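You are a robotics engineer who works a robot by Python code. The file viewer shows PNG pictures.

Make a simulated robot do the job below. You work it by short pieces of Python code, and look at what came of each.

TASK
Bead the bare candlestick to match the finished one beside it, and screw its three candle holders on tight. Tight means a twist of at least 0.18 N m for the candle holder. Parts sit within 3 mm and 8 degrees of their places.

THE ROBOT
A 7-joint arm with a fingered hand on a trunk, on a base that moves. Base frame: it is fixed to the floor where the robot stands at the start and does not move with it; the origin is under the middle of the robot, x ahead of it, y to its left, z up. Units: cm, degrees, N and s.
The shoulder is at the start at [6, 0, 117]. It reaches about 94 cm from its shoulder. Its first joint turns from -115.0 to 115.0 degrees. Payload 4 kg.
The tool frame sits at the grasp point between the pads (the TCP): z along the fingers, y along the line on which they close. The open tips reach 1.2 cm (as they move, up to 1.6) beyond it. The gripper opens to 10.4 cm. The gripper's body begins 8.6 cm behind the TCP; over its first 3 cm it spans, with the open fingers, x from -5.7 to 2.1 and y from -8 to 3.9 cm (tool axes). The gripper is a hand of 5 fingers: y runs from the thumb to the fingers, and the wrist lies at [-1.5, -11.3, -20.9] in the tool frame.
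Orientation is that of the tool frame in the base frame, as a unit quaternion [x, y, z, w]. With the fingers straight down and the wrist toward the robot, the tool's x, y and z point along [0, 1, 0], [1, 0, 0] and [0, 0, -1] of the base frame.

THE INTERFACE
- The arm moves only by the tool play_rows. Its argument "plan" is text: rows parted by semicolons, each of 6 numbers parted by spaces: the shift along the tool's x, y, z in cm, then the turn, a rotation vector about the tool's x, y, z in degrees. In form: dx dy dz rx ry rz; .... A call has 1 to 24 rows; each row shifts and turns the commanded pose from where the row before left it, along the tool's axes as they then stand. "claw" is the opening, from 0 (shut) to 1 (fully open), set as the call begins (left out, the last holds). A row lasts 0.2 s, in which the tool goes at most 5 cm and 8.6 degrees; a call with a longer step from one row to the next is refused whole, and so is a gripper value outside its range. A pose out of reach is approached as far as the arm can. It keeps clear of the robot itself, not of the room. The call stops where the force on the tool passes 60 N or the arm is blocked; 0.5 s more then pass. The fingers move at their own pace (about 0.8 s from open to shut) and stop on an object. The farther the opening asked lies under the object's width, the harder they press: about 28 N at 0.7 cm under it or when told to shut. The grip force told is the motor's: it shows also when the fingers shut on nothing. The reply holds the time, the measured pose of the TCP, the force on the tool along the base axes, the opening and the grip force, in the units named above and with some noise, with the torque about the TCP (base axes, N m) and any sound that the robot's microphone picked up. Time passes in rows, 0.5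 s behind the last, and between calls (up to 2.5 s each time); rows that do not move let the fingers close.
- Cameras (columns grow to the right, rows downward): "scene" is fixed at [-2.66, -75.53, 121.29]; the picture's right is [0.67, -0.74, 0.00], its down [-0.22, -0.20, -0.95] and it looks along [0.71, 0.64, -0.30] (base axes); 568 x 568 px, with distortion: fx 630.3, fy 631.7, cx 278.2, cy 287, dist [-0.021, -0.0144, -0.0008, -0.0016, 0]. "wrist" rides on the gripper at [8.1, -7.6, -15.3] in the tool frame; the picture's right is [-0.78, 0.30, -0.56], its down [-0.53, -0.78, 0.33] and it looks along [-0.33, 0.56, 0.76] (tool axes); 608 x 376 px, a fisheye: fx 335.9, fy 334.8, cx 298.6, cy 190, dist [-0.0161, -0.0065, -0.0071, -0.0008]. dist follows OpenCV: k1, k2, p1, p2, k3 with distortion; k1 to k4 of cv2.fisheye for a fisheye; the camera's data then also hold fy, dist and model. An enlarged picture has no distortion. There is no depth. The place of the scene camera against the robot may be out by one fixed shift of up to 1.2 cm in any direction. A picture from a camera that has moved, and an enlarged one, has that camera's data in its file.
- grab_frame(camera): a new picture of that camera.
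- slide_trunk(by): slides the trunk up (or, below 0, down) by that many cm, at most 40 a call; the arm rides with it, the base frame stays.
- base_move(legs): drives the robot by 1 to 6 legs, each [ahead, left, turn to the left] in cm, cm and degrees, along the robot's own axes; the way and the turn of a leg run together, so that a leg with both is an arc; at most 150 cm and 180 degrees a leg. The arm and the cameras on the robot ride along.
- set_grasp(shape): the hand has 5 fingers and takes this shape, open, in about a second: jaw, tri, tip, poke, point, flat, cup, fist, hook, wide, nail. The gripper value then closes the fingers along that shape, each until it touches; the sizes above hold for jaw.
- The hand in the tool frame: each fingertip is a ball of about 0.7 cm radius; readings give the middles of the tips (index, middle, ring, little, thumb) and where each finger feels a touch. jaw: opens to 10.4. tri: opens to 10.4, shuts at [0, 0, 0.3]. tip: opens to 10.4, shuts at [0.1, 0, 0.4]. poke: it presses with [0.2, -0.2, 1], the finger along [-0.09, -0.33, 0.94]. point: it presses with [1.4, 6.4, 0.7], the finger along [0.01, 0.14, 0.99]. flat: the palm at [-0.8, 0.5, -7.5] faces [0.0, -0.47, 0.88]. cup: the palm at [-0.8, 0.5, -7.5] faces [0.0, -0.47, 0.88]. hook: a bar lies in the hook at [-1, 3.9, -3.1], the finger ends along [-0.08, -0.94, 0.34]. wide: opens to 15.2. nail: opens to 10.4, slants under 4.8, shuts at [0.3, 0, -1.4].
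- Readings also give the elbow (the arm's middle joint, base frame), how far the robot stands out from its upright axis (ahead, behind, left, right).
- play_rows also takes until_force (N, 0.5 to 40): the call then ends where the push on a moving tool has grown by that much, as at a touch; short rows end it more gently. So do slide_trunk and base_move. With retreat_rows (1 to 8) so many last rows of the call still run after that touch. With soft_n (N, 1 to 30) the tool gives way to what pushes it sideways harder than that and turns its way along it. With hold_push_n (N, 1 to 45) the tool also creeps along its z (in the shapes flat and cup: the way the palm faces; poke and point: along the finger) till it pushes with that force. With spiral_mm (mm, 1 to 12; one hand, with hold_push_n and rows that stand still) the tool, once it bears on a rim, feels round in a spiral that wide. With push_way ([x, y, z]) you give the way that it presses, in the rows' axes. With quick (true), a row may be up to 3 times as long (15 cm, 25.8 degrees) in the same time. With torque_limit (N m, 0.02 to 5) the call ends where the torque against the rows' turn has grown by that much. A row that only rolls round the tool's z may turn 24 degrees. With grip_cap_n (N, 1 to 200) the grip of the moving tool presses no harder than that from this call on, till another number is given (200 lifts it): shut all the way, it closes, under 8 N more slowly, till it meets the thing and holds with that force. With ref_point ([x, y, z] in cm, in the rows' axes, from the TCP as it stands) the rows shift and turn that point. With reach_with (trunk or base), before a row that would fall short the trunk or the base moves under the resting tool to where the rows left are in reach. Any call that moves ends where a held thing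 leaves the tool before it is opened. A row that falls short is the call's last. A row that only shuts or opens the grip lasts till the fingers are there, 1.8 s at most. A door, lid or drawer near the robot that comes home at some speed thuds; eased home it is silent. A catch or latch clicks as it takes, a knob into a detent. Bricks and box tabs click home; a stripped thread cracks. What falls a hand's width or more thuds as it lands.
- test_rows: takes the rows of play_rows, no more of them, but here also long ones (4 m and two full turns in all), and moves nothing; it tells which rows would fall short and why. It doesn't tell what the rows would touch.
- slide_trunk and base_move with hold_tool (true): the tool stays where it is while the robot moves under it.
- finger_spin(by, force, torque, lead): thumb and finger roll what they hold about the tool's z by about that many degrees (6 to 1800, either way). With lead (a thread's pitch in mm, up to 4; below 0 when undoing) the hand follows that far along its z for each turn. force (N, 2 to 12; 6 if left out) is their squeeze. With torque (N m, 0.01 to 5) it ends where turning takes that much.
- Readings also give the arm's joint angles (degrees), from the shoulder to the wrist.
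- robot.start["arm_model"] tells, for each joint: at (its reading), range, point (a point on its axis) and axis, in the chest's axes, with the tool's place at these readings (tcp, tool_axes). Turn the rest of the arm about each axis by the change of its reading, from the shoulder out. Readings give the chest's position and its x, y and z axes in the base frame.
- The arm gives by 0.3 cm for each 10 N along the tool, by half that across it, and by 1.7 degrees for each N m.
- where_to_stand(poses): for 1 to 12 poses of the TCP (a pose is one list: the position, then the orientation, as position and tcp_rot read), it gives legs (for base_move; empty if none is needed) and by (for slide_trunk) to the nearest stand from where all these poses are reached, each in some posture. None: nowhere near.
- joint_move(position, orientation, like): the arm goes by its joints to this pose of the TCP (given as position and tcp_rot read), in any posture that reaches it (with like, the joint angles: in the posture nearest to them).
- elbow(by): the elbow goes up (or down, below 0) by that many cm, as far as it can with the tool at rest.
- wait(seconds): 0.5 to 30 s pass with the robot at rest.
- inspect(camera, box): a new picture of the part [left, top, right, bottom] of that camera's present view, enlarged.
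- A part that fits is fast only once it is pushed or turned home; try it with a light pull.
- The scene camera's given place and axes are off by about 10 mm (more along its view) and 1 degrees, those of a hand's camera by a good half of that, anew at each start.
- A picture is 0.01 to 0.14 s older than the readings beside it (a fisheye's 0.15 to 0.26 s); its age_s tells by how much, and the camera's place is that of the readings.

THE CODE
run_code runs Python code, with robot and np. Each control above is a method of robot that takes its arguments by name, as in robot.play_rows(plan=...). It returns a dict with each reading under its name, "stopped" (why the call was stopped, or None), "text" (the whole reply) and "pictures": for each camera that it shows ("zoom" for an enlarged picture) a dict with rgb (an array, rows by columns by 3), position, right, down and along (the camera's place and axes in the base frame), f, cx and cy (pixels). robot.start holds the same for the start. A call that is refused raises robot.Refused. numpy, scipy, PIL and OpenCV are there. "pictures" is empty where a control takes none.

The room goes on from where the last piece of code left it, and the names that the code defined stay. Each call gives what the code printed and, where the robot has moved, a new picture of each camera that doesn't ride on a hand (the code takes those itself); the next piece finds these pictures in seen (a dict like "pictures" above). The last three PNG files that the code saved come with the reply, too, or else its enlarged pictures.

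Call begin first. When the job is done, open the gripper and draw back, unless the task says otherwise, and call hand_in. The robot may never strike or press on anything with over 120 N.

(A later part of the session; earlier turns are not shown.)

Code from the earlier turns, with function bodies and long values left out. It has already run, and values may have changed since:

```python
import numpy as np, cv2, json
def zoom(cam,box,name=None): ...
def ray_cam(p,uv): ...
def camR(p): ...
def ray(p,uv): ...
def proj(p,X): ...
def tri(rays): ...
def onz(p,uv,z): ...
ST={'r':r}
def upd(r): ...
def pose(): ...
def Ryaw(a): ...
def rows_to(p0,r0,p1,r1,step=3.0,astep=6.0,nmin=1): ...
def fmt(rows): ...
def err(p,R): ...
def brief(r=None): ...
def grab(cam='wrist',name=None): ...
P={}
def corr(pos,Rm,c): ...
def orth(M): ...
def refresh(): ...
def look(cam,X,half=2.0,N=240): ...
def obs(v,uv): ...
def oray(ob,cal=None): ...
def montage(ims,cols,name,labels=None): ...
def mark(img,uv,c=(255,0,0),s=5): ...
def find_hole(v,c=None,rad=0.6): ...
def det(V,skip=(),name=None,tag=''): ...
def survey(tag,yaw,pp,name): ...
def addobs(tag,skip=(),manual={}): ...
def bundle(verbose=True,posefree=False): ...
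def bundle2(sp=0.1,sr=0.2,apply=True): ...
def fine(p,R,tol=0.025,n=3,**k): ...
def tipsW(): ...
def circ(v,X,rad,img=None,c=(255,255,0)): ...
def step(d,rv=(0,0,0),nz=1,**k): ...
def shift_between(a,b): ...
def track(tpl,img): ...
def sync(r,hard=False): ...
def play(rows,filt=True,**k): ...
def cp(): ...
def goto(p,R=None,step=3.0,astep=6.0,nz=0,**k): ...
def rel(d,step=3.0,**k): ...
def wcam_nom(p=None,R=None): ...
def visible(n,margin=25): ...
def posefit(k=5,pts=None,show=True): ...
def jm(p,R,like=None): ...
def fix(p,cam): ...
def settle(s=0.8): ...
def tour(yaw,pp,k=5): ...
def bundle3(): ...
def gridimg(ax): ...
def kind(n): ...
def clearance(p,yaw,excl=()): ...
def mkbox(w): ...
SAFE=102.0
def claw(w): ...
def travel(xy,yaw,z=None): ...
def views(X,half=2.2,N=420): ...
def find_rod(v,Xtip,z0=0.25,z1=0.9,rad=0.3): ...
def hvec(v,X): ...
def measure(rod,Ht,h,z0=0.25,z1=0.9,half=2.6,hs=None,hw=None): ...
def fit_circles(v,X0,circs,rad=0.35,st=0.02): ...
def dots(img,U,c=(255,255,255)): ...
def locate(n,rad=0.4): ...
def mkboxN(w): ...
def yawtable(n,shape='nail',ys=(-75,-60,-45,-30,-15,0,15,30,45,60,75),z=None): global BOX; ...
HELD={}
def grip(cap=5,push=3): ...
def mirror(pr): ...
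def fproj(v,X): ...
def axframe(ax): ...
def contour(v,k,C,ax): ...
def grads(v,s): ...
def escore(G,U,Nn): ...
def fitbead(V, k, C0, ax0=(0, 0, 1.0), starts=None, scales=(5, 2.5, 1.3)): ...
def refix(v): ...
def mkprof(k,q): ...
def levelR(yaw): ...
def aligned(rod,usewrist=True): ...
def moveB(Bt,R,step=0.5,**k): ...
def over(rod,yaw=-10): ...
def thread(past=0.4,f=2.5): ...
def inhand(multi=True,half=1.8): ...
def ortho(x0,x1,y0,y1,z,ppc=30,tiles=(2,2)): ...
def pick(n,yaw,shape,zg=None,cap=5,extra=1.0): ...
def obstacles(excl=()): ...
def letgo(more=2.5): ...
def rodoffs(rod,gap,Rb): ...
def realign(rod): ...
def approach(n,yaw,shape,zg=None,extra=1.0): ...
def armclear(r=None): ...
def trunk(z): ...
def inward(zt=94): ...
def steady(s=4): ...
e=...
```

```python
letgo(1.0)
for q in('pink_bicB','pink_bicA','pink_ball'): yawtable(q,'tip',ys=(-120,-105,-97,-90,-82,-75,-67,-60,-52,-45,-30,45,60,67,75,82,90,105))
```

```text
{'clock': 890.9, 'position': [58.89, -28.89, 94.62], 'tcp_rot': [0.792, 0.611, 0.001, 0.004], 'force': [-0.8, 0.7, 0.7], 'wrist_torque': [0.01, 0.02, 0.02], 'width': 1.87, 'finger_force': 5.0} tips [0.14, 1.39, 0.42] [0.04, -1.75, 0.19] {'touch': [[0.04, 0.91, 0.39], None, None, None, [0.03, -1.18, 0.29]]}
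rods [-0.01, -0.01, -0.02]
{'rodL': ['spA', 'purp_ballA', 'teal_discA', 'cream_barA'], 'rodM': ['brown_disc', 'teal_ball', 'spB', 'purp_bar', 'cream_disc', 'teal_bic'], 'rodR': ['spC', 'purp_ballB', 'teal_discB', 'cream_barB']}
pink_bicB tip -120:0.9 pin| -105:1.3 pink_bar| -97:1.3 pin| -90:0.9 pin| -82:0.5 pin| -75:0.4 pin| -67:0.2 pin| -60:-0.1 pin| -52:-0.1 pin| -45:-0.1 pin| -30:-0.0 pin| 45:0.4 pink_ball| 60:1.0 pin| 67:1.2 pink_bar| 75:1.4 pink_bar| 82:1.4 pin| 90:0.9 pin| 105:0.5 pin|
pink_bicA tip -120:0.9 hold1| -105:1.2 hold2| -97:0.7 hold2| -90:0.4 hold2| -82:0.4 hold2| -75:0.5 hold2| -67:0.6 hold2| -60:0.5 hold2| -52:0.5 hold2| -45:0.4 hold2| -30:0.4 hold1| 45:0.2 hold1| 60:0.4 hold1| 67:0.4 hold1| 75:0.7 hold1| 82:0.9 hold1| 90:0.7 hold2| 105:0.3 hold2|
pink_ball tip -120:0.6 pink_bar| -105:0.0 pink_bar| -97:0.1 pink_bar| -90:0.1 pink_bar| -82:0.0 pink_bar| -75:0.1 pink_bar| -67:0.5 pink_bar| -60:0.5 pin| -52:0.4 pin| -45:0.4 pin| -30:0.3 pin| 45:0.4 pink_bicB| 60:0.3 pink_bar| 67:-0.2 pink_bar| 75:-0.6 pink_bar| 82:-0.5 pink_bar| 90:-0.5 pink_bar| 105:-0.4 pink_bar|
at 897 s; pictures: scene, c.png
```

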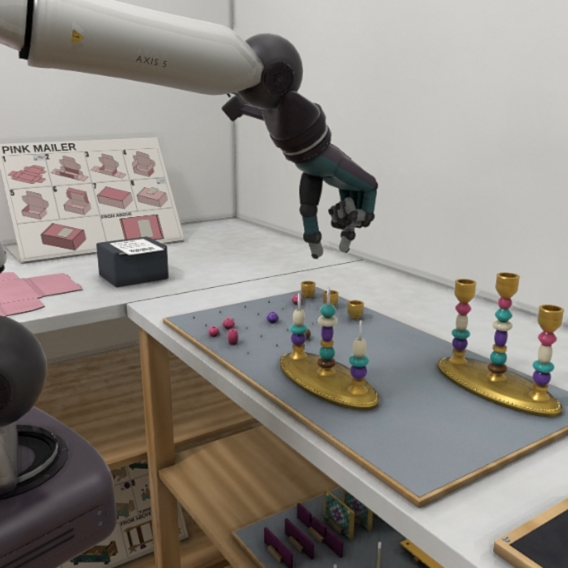

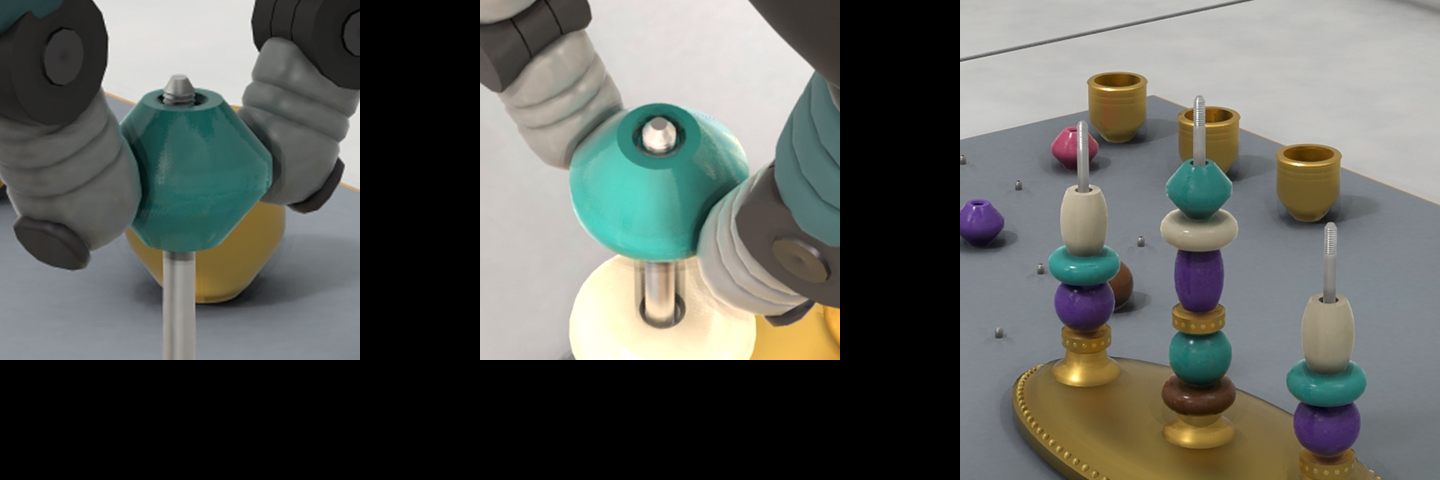

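```python
pick('pink_bicB',73,'tip',84.27); print(armclear()); print(steady())
```

```text
pink_bicB hover offset [0.047 0.067 0.   ] score 10.5 [11.1, 22.0, 13.8, 100.7, 38.9, 52.0, -94.9]
  low offset [-0.011 -0.027] score 10.5
{'clock': 915.8, 'position': [63.65, -4.44, 84.32], 'tcp_rot': [0.147, 0.989, -0.002, 0.0], 'force': [0.1, 0.0, 1.9], 'mean force': [-0.28, 0.23, 2.4], 'wrist_torque': [0.02, -0.03, -0.01], 'width': 1.03, 'finger_force': 4.8} tips [0.0, 1.51, 0.46] [0.03, -1.59, 0.29] {'touch': [[0.13, 1.25, 0.75], None, None, None, [-0.11, -1.14, 0.37]]}
{'clock': 917.7, 'position': [63.7, -4.35, 85.78], 'tcp_rot': [0.147, 0.989, -0.002, 0.0], 'force': [-0.7, -0.2, 0.3], 'mean force': [0.1, 0.21, -0.04], 'wrist_torque': [0.06, 0.01, 0.01], 'width': 1.02, 'finger_force': 4.5} tips [-0.01, 1.61, 0.47] [0.03, -1.59, 0.29] {'touch': [[0.14, 1.1, 0.45], None, None, None, [-0.13, -1.1, 0.47]]}
  in hand centre [-0.02   0.03   0.488] axis(tool) deg [0.586 2.294] world tilt [0.11  2.366] score 2.67
7.0
  in hand centre [-0.015  0.027  0.481] axis(tool) deg [0.479 2.297] world tilt [0.213 2.336] score 2.72
creep 0.009 0.1 1.02 1.02
True
at 922 s; pictures: scene, a.png, b.png
```

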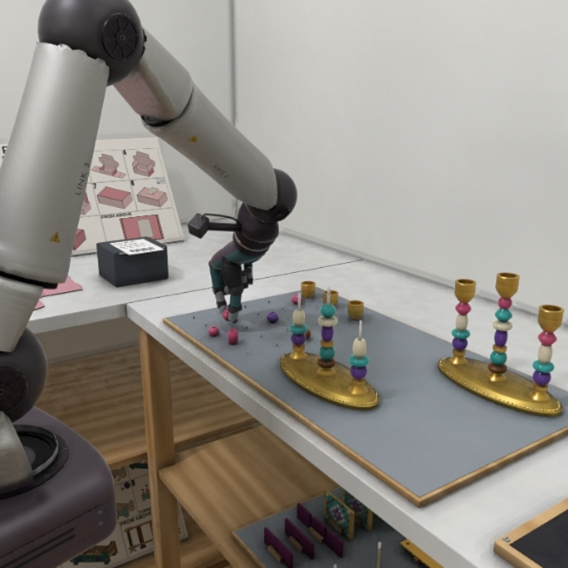

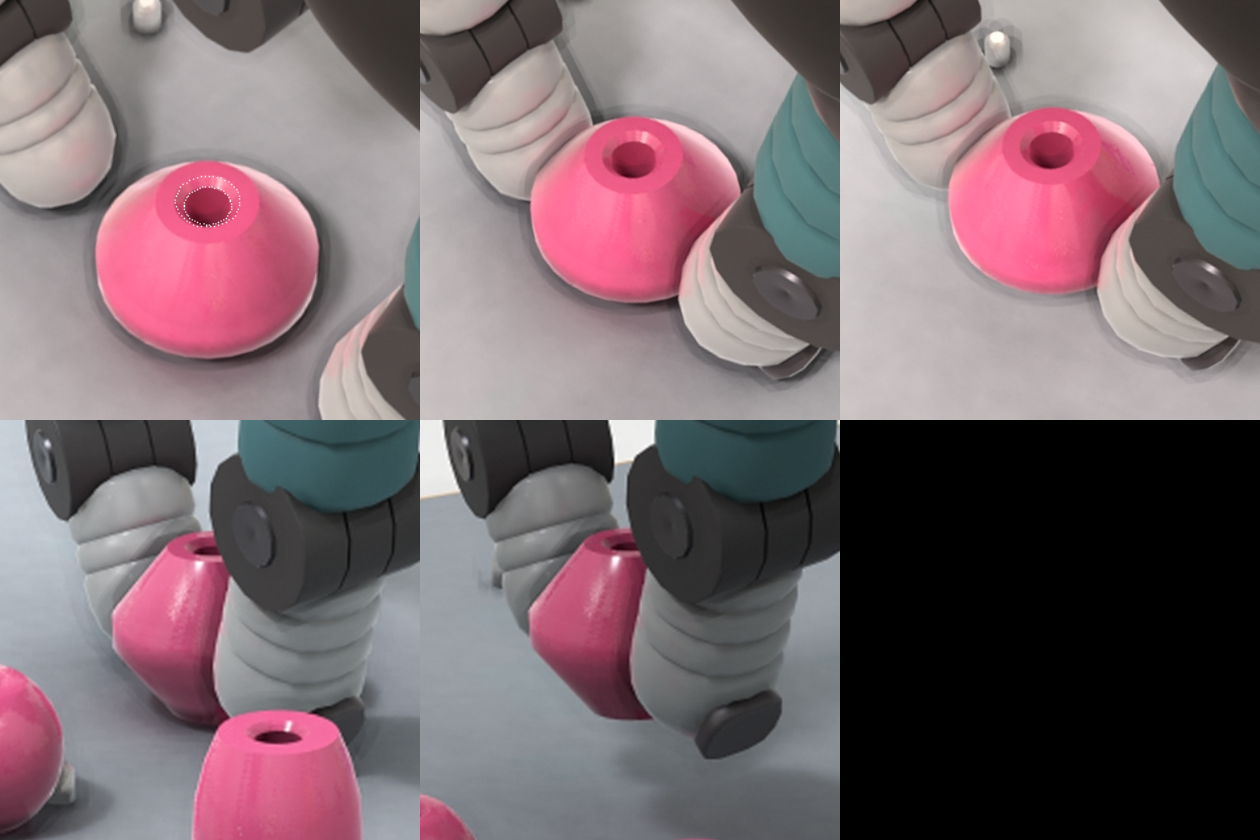

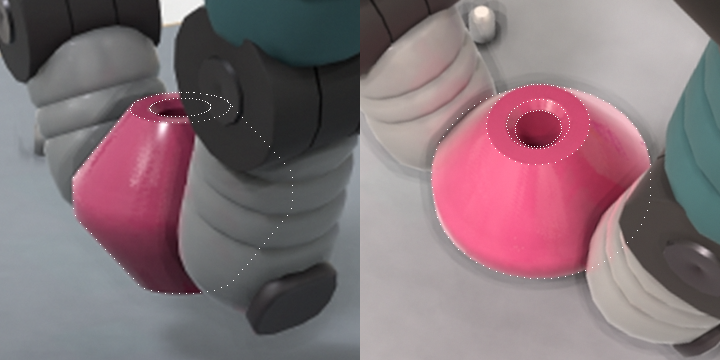

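```python
e=over('rodR',-15)
if e<0.08: print(thread(0.3))
```

```text
[30.3, -3.3, -4.1, 111.9, 21.1, 35.7, -32.6] 1.22
  in hand centre [ 0.067 -0.019  0.435] axis(tool) deg [-0.2   1.93] world tilt [-0.53  -0.561] score 3.46
  gap 2.05 rod offs [(-0.02, 44), (0.0, 82)] xy err [-0.007  0.083]
  in hand centre [ 0.076 -0.027  0.421] axis(tool) deg [-0.183  2.025] world tilt [-0.434 -0.569] score 3.40
  gap 0.41 rod offs [(-0.03, 48), (0.02, 72)] xy err [0.013 0.013]
{'clock': 939.8, 'position': [57.06, -35.17, 93.01], 'tcp_rot': [0.793, 0.609, 0.013, 0.014], 'force': [-0.8, -0.4, 0.3], 'mean force': [0.17, 0.0, -0.18], 'wrist_torque': [0.02, 0.01, 0.0], 'width': 1.2, 'finger_force': 4.8} tips [0.04, 1.47, 0.48] [0.1, -1.59, 0.29] {'touch': [[0.17, 1.07, 0.5], None, None, None, [-0.04, -1.14, 0.28]]}
  went down 2.60 of 2.51
True
at 940 s; pictures: scene, b.png, c.png
```

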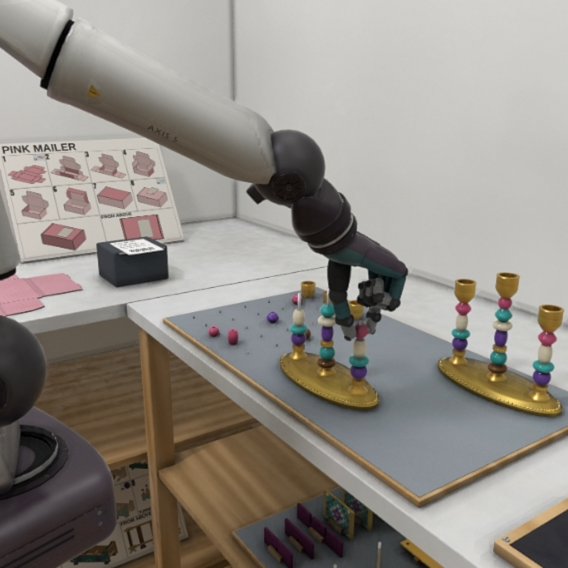

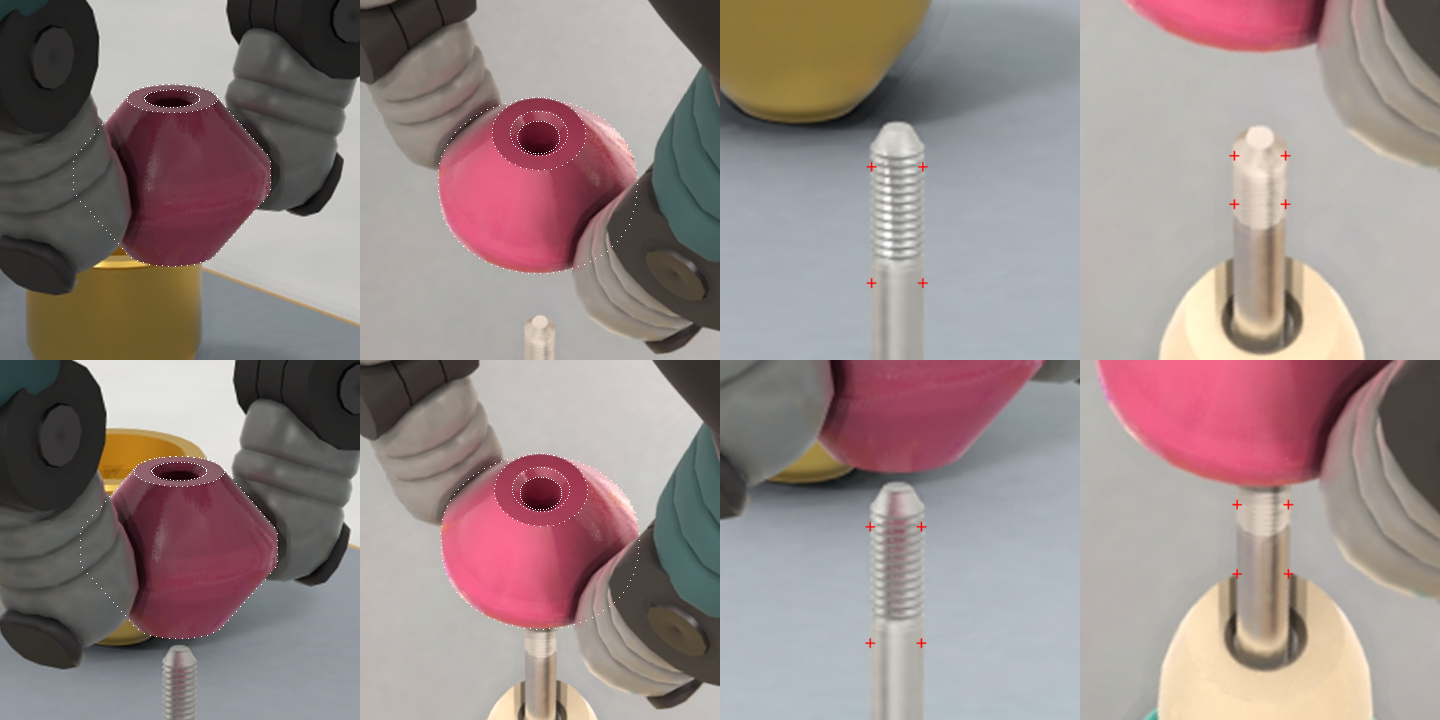

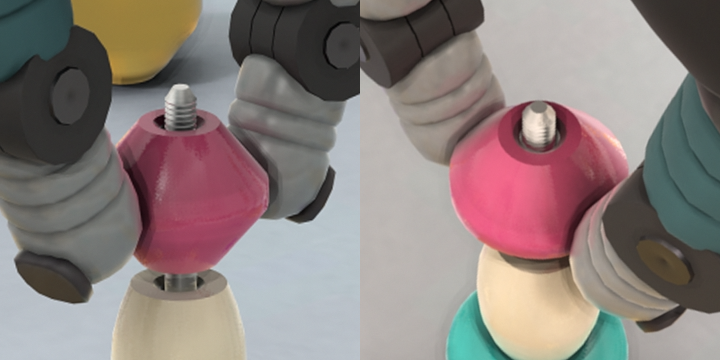

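```python
letgo(0)
goto([70,-18,SAFE],Ryaw(20),filt=False); trunk(104)
pick('pink_bicA',81,'tip',84.29); print(armclear()); print(steady())
```

```text
rods [-0.01, -0.01, -0.02]
{'rodL': ['spA', 'purp_ballA', 'teal_discA', 'cream_barA'], 'rodM': ['brown_disc', 'teal_ball', 'spB', 'purp_bar', 'cream_disc', 'teal_bic'], 'rodR': ['spC', 'purp_ballB', 'teal_discB', 'cream_barB', 'pink_bicB']}
pink_bicA hover offset [0.04  0.027 0.   ] score 10.3 [11.5, 59.5, 23.6, 57.2, 18.8, 60.5, -89.7]
  low offset [ 0.045 -0.018] score 10.2
{'clock': 969.0, 'position': [81.08, -4.69, 84.25], 'tcp_rot': [0.079, 0.997, 0.001, -0.001], 'force': [0.4, -0.2, -0.2], 'mean force': [0.17, 0.05, 0.05], 'wrist_torque': [-0.01, 0.04, 0.0], 'width': 1.74, 'finger_force': 5.3} tips [0.06, 1.3, 0.34] [-0.01, -1.92, 0.28] {'touch': [[0.01, 0.84, 0.36], None, None, None, [0.1, -1.25, 0.34]]}
{'clock': 971.0, 'position': [81.12, -4.74, 85.74], 'tcp_rot': [0.079, 0.997, 0.001, -0.001], 'force': [-0.5, -0.2, 0.0], 'mean force': [-0.21, 0.04, -0.16], 'wrist_torque': [-0.02, -0.01, 0.0], 'width': 1.79, 'finger_force': 4.5} tips [0.08, 1.34, 0.44] [0.08, -1.94, 0.29] {'touch': [[0.03, 0.89, 0.5], None, None, None, [0.17, -1.36, 0.21]]}
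  in hand centre [-0.136 -0.13   0.626] axis(tool) deg [ 0.199 -1.224] world tilt [-0.388 -1.178] score 3.21
12.7
  in hand centre [-0.226  0.006  0.758] axis(tool) deg [0.25  0.294] world tilt [-0.2    0.329] score 2.93
creep 0.209 1.5 1.79 1.86
False
at 975 s; pictures: scene, c.png, a.png, b.png
```

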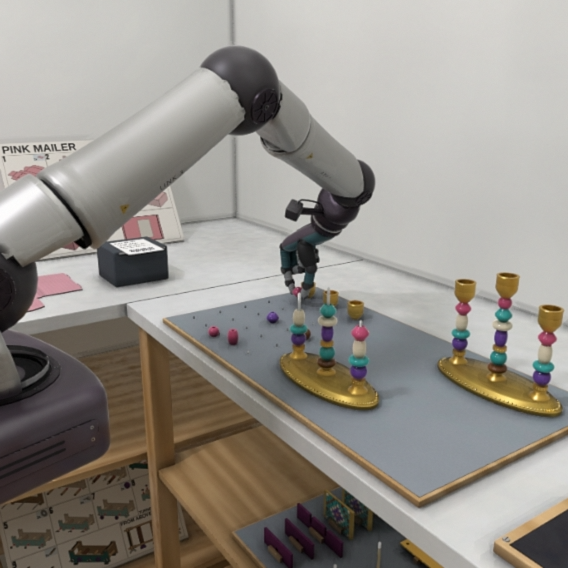

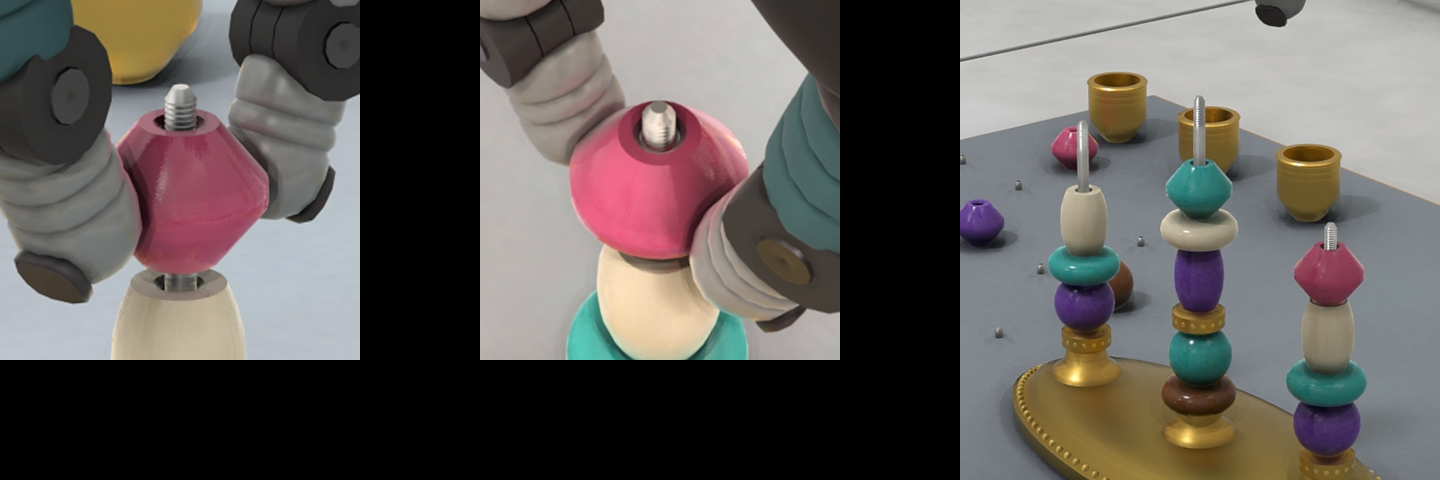

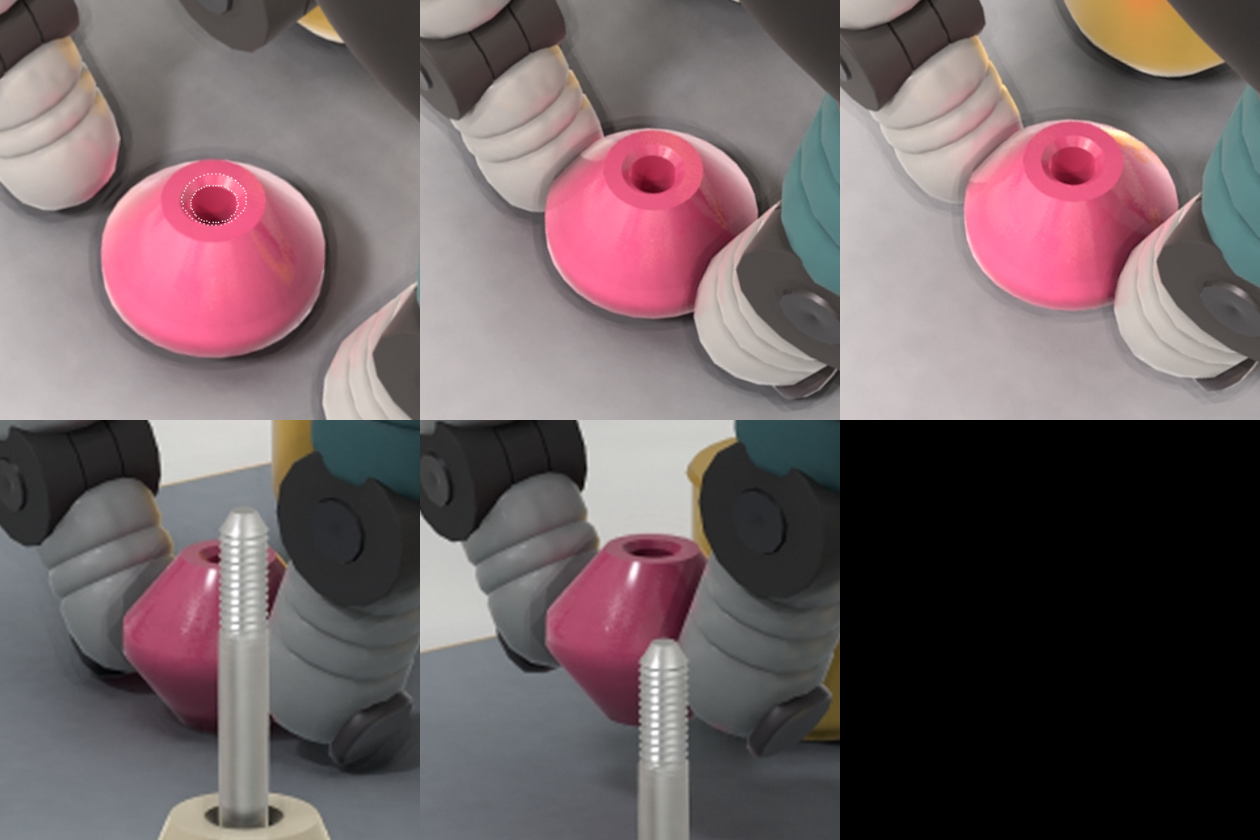

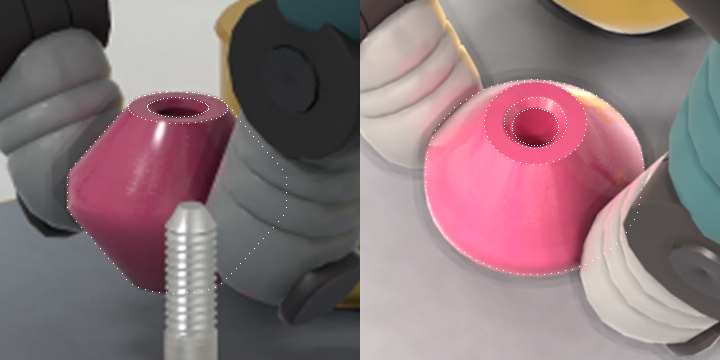

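```python
HELD['Ct']=np.array([0.03,-0.27,0.45]);HELD['at']=np.array([0,0,-1.])
Xc=cp()[0]+cp()[1].apply(HELD['Ct']); a=views(Xc,1.8,360); settle(4); brief(); b=views(Xc,1.8,360)
for i in(0,1):
    u0,_=track(a[i]['rgb'][60:260,90:230],a[i]['rgb']);u1,q=track(a[i]['rgb'][60:260,90:230],b[i]['rgb']);print((u1-u0)/100,q)
montage([a[0]['rgb'],b[0]['rgb'],a[1]['rgb'],b[1]['rgb']],4,'a.png')
```

```text
{'clock': 979.0, 'position': [81.12, -4.74, 85.73], 'tcp_rot': [0.079, 0.997, 0.001, -0.001], 'force': [-0.7, 0.2, -0.2], 'mean force': [0.08, -0.03, -0.18], 'wrist_torque': [0.01, -0.02, 0.01], 'width': 1.86, 'finger_force': 4.7} tips [0.04, 1.43, 0.42] [0.1, -1.76, 0.19] {'touch': [[0.01, 0.92, 0.39], None, None, None, [0.13, -1.21, 0.16]]}
[ 0. -0.] 0.9997755
[0. 0.] 0.998719
at 979 s; pictures: scene, a.png
```

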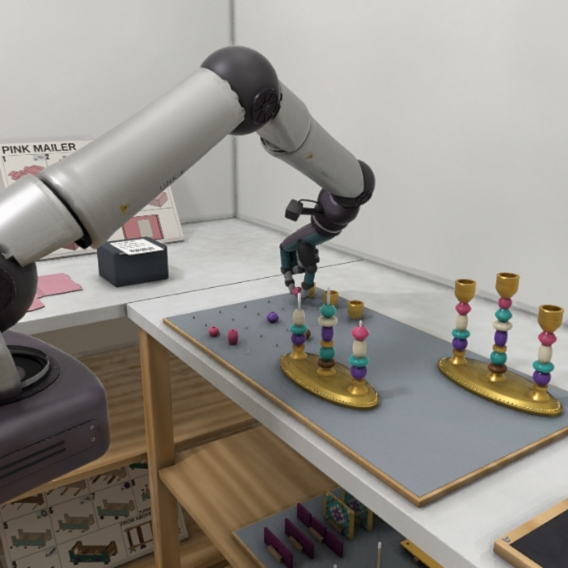

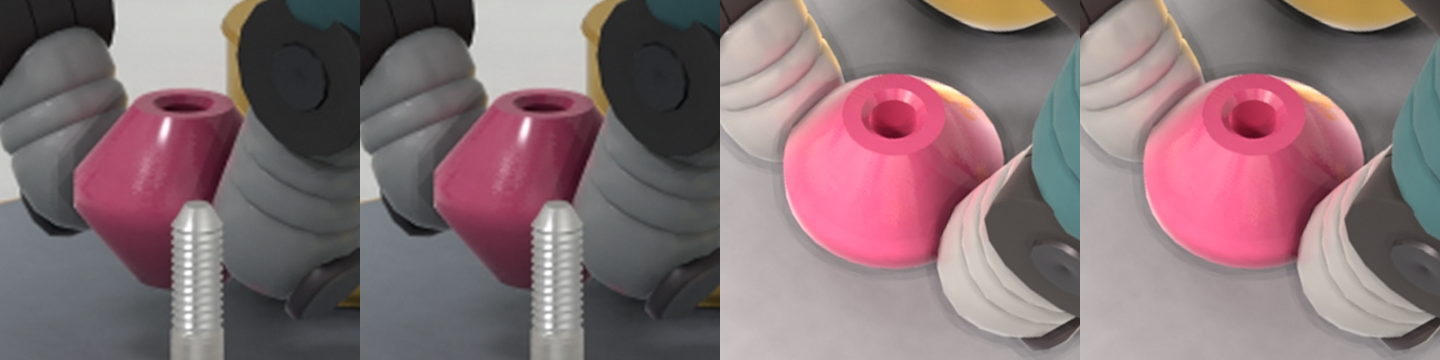

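```python
inward()
e=over('rodL',-5)
if e<0.08: print(thread(0.3))
```

```text
[2.3, 9.3, -10.1, 90.3, 3.8, 43.6, -3.5]
[2.5, -4.2, -10.2, 112.4, 6.9, 35.0, -12.2] 1.87
  in hand centre [ 0.042 -0.199  0.306] axis(tool) deg [-0.414  0.541] world tilt [ 0.503 -0.459] score 3.44
  gap 2.14 rod offs [(-0.01, 75), (-0.06, 82)] xy err [ 0.024 -0.034]
  in hand centre [ 0.052 -0.206  0.292] axis(tool) deg [-0.472  0.564] world tilt [ 0.521 -0.519] score 3.38
  gap 0.41 rod offs [(-0.01, 80), (-0.04, 76)] xy err [0.009 0.025]
{'clock': 1000.6, 'position': [60.7, -22.28, 92.95], 'tcp_rot': [0.738, 0.675, 0.0, 0.001], 'force': [-0.6, -0.3, 0.3], 'mean force': [-0.77, 0.08, 0.18], 'wrist_torque': [-0.02, -0.01, -0.01], 'width': 1.87, 'finger_force': 5.3} tips [0.09, 1.39, 0.45] [-0.08, -1.85, 0.19] {'touch': [[0.03, 0.9, 0.32], None, None, None, [0.08, -1.32, 0.14]]}
  went down 2.52 of 2.51
True
at 1001 s; pictures: scene, b.png, c.png
```

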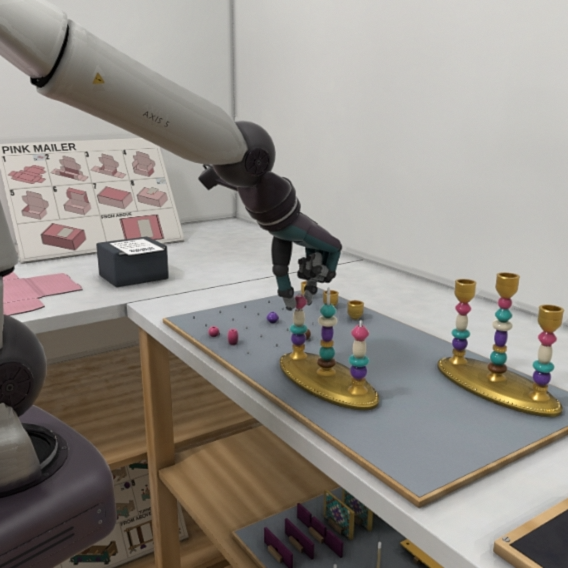

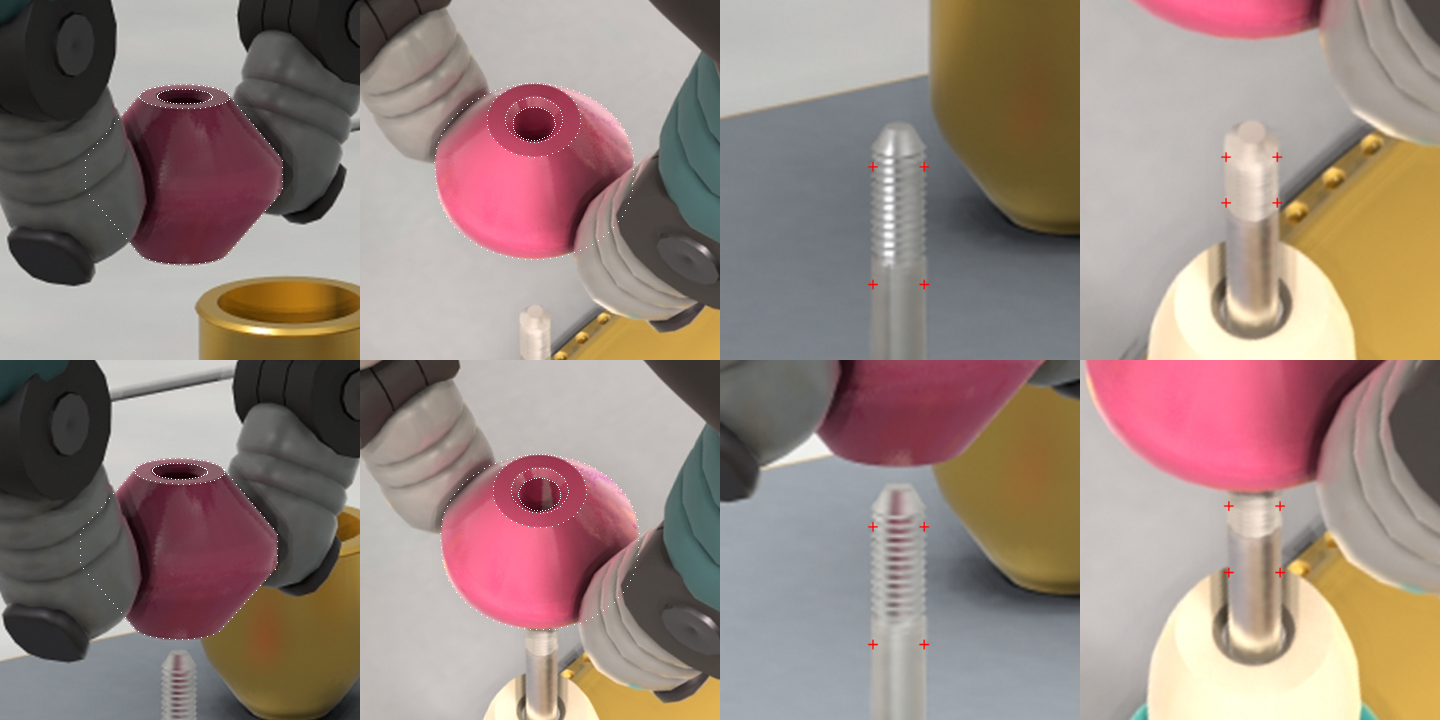

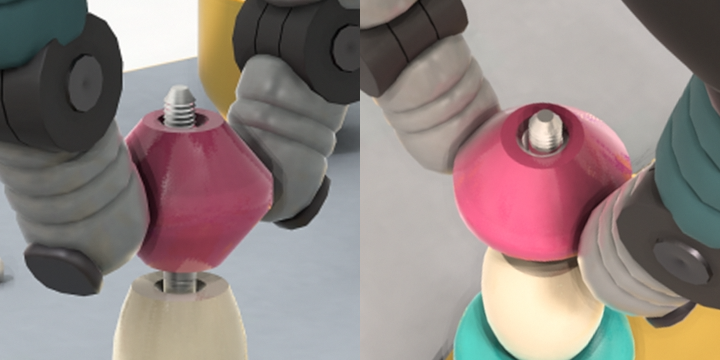

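```python
letgo(0)
yawtable('pink_ball','tip',ys=(-60,-52,-45,30,37,42,47,52,60))
pick('pink_ball',44,'tip',84.26); print(armclear())
```

```text
rods [-0.005, -0.01, -0.02]
{'rodL': ['spA', 'purp_ballA', 'teal_discA', 'cream_barA', 'pink_bicA'], 'rodM': ['brown_disc', 'teal_ball', 'spB', 'purp_bar', 'cream_disc', 'teal_bic'], 'rodR': ['spC', 'purp_ballB', 'teal_discB', 'cream_barB', 'pink_bicB']}
pink_ball tip -60:0.5 pin| -52:0.4 pin| -45:0.4 pin| 30:0.6 pin| 37:0.7 pin| 42:0.7 pin| 47:0.8 pin| 52:0.9 pink_bar| 60:0.3 pink_bar|
pink_ball hover offset [ 0.045 -0.043  0.   ] score 10.4 [-7.7, 9.0, -4.8, 118.3, 48.6, 32.4, -78.2]
  low offset [-0.045  0.043] score 10.7
  low offset [-0.042  0.038]
{'clock': 1025.6, 'position': [59.75, -5.1, 84.29], 'tcp_rot': [0.391, 0.921, -0.002, 0.003], 'force': [-1.6, 1.3, 2.4], 'mean force': [-0.19, -0.16, 2.16], 'wrist_torque': [0.01, -0.03, -0.03], 'width': 0.87, 'finger_force': 4.6} tips [0.14, 1.26, 0.36] [0.0, -1.45, 0.27] {'touch': [[0.1, 0.87, 0.59], None, None, None, [-0.02, -0.89, 0.24]]}
{'clock': 1027.6, 'position': [59.79, -5.03, 85.88], 'tcp_rot': [0.391, 0.921, -0.002, 0.003], 'force': [-0.4, 0.0, -0.1], 'mean force': [0.05, 0.05, -0.29], 'wrist_torque': [0.0, 0.02, 0.0], 'width': 0.85, 'finger_force': 4.9} tips [0.06, 1.31, 0.49] [0.05, -1.36, 0.31] {'touch': [[-0.02, 0.79, 0.49], None, None, None, [-0.03, -0.9, 0.31]]}
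  in hand centre [ 0.137 -0.094  0.517] axis(tool) deg [-0.367  0.912] world tilt [0.911 0.369] score 2.05
10.1
at 1028 s; pictures: scene, c.png, a.png, b.png
```

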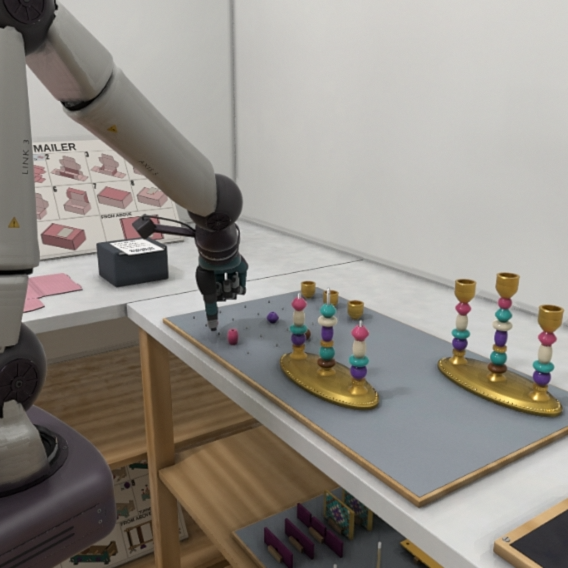

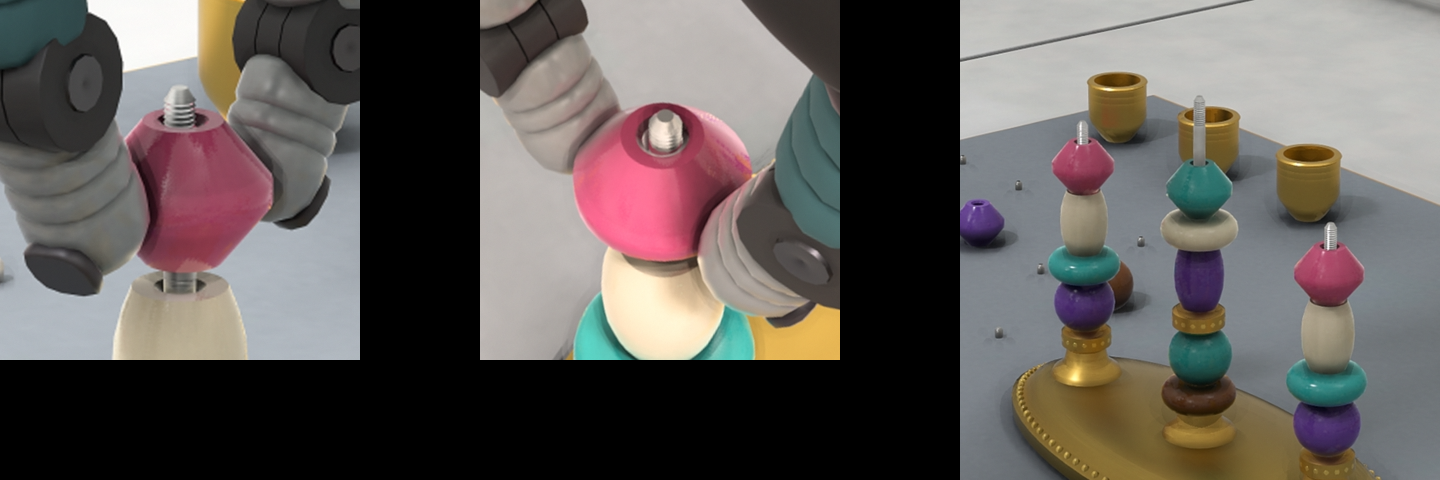

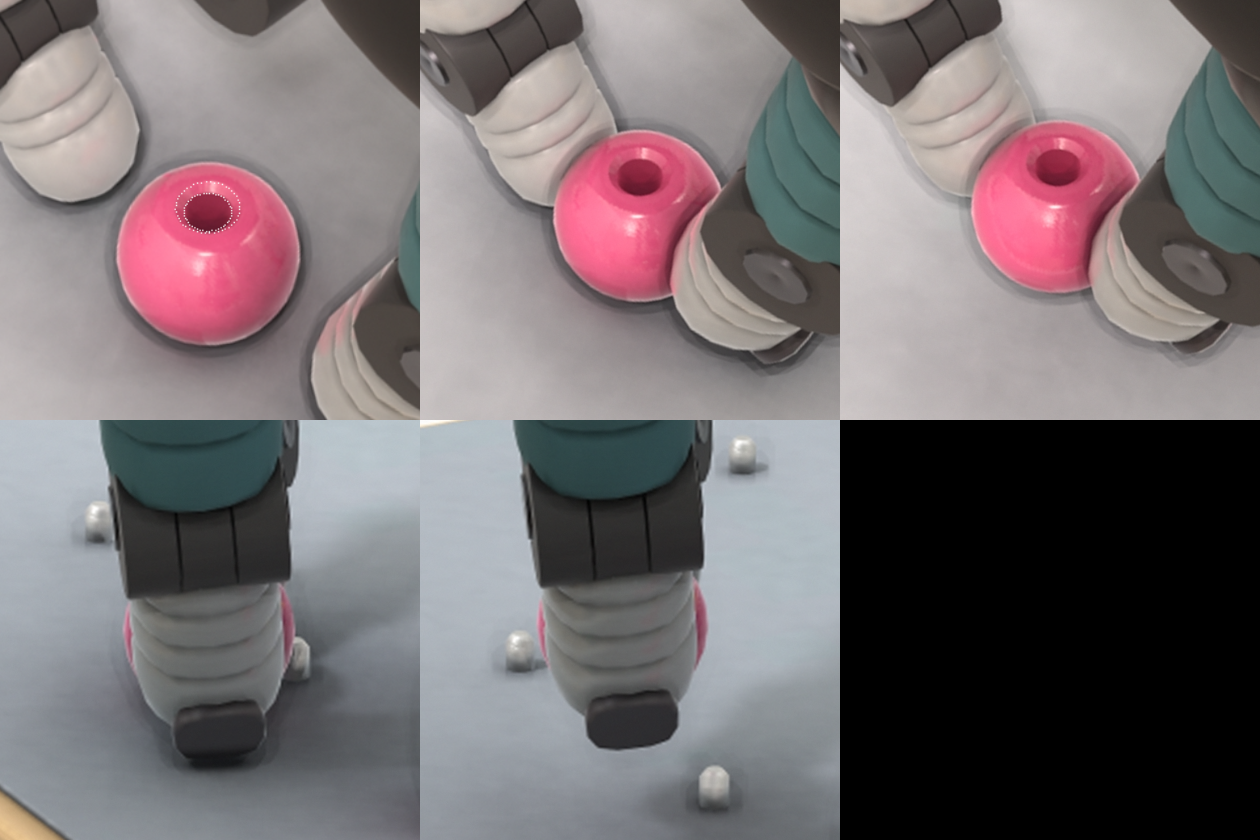

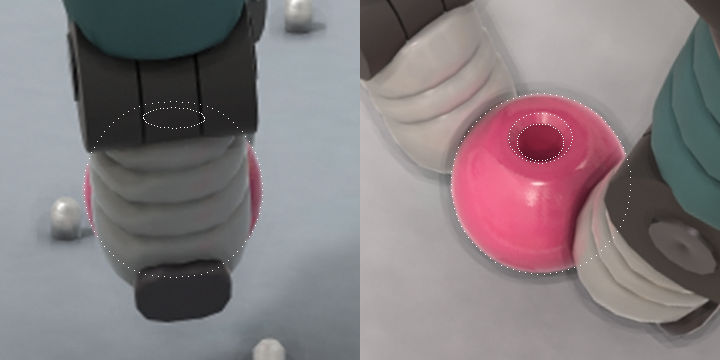

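```python
e=over('rodM',-15)
if e<0.08: print(thread(0.3))
```

```text
[9.4, -6.3, -11.6, 110.4, 3.6, 38.3, -8.5] 0.85
  in hand centre [ 0.118 -0.081  0.536] axis(tool) deg [-0.177  1.56 ] world tilt [0.675 0.016] score 3.23
  gap 1.98 rod offs [(-0.01, 118), (-0.05, 75)] xy err [-0.036 -0.061]
  in hand centre [ 0.144 -0.098  0.502] axis(tool) deg [-0.06   1.685] world tilt [0.827 0.096] score 3.13
  gap 0.43 rod offs [(-0.01, 118), (-0.08, 88)] xy err [-0.036  0.01 ]
STOP/RESYNC: stopped in row 10: the force on the tool changed by as much as was asked; the commanded pose now lies on the row's line, as far along as the tool got 1.06
{'clock': 1042.7, 'position': [58.83, -28.86, 96.91], 'tcp_rot': [0.794, 0.608, 0.001, 0.008], 'force': [-0.2, -0.2, -0.1], 'mean force': [-1.89, 0.02, -0.3], 'wrist_torque': [0.03, 0.02, 0.0], 'width': 0.73, 'finger_force': 5.2} tips [-0.01, 1.2, 0.57] [0.09, -1.54, 0.32] {'touch': [[0.01, 0.81, 0.46], None, None, None, [-0.05, -0.9, 0.36]]}
  went down 1.18 of 2.24
False
at 1043 s; pictures: scene, b.png, c.png
```

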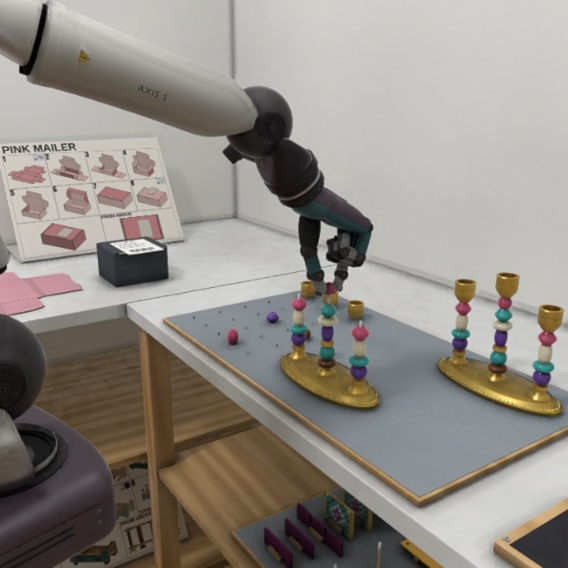

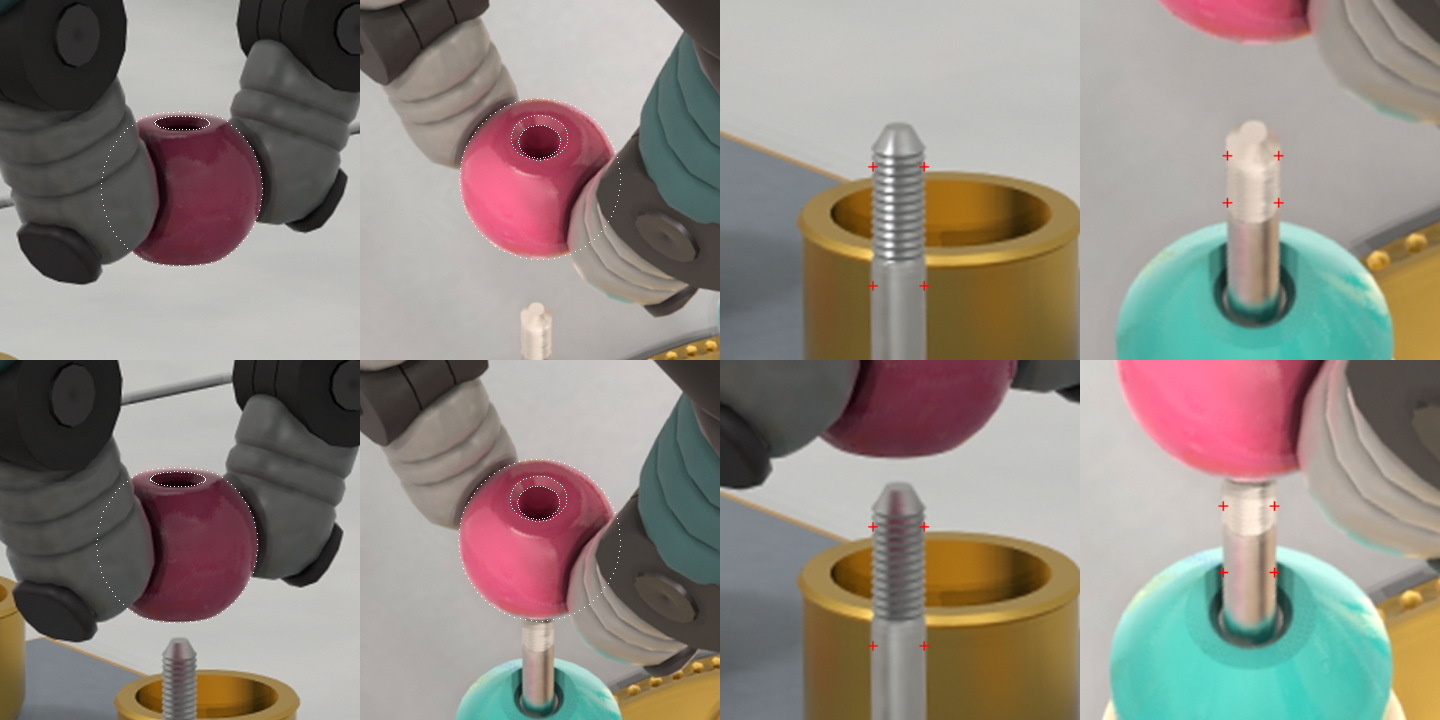

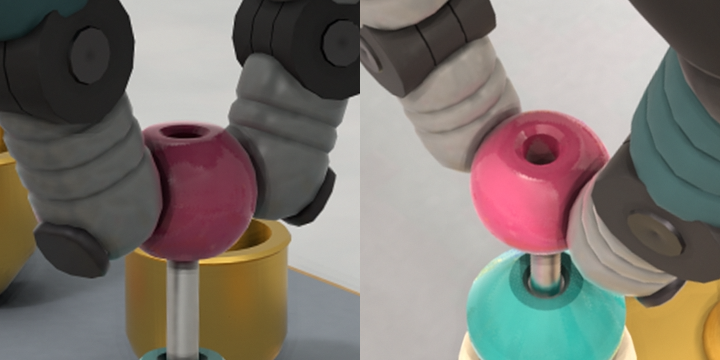

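```python
rel([-0.07,0,0],filt=False); settle(); brief()
r=rel([0,0,-1.05],step=0.15,until_force=2.5,filt=False); settle(); brief()
p,R=cp(); s,w=views(p+R.apply(HELD['Ct']),2.2,360); HELD['ims']=[s['rgb'],w['rgb']]; montage(HELD['ims'],2,'c.png')
```

```text
{'clock': 1043.9, 'position': [58.79, -28.88, 96.89], 'tcp_rot': [0.794, 0.608, 0.001, 0.008], 'force': [-2.2, -0.9, 0.0], 'mean force': [-0.84, 0.21, -0.06], 'wrist_torque': [-0.02, 0.01, 0.0], 'width': 0.71, 'finger_force': 4.6} tips [0.04, 1.28, 0.45] [0.09, -1.54, 0.32] {'touch': [[0.01, 0.78, 0.49], None, None, None, [0.12, -0.93, 0.37]]}
{'clock': 1046.5, 'position': [58.68, -28.94, 95.97], 'tcp_rot': [0.794, 0.608, 0.0, 0.008], 'force': [-1.9, -1.0, -0.1], 'mean force': [-1.16, -0.59, -0.04], 'wrist_torque': [0.03, 0.0, 0.01], 'width': 0.71, 'finger_force': 4.7} tips [0.04, 1.28, 0.45] [-0.06, -1.48, 0.24] {'touch': [[-0.01, 0.8, 0.5], None, None, None, [0.11, -0.81, 0.37]]}
at 1046 s; pictures: scene, c.png
```

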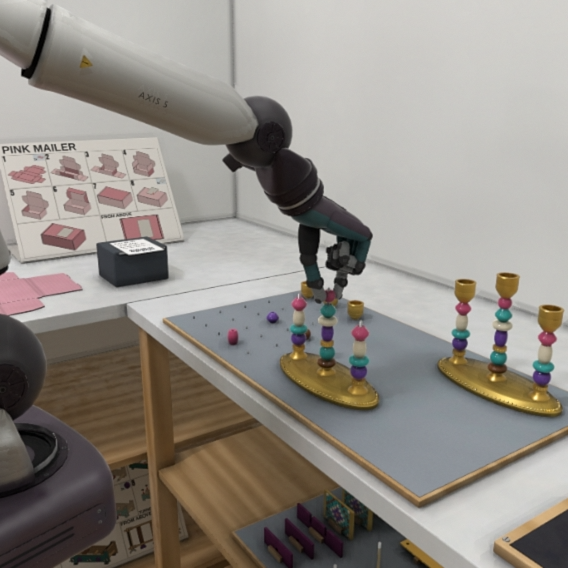

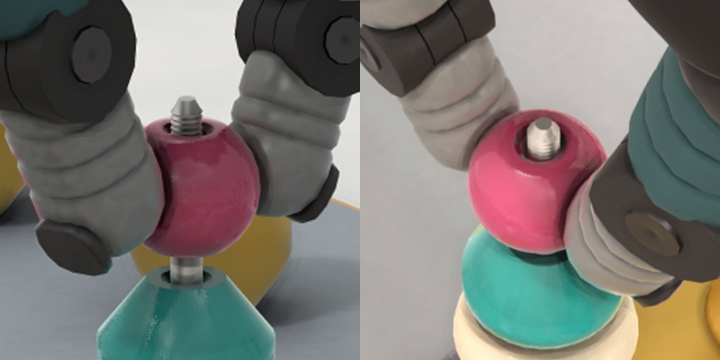

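```python
letgo(0)
goto([72,-16,SAFE],Ryaw(0),filt=False); trunk(102); goto([78,-14,96],filt=False); settle()
montage([look('scene',[x,y,91.8],8.5,600)['rgb'] for x,y in[(72.7,-46.8),(58.8,-28.8)]],2,'a.png')
HV={n:views(P[n]-[0,0,1.4],2.3,400) for n in('hold1','hold2','hold3')}
montage([HV[n][i]['rgb'] for i in(0,1) for n in HV],3,'b.png')
```

```text
rods [0.01, 0.0, 0.01]
{'rodL': ['spA', 'purp_ballA', 'teal_discA', 'cream_barA', 'pink_bicA'], 'rodM': ['brown_disc', 'teal_ball', 'spB', 'purp_bar', 'cream_disc', 'teal_bic', 'pink_ball'], 'rodR': ['spC', 'purp_ballB', 'teal_discB', 'cream_barB', 'pink_bicB']}
at 1059 s; pictures: scene, c.png, a.png, b.png
```

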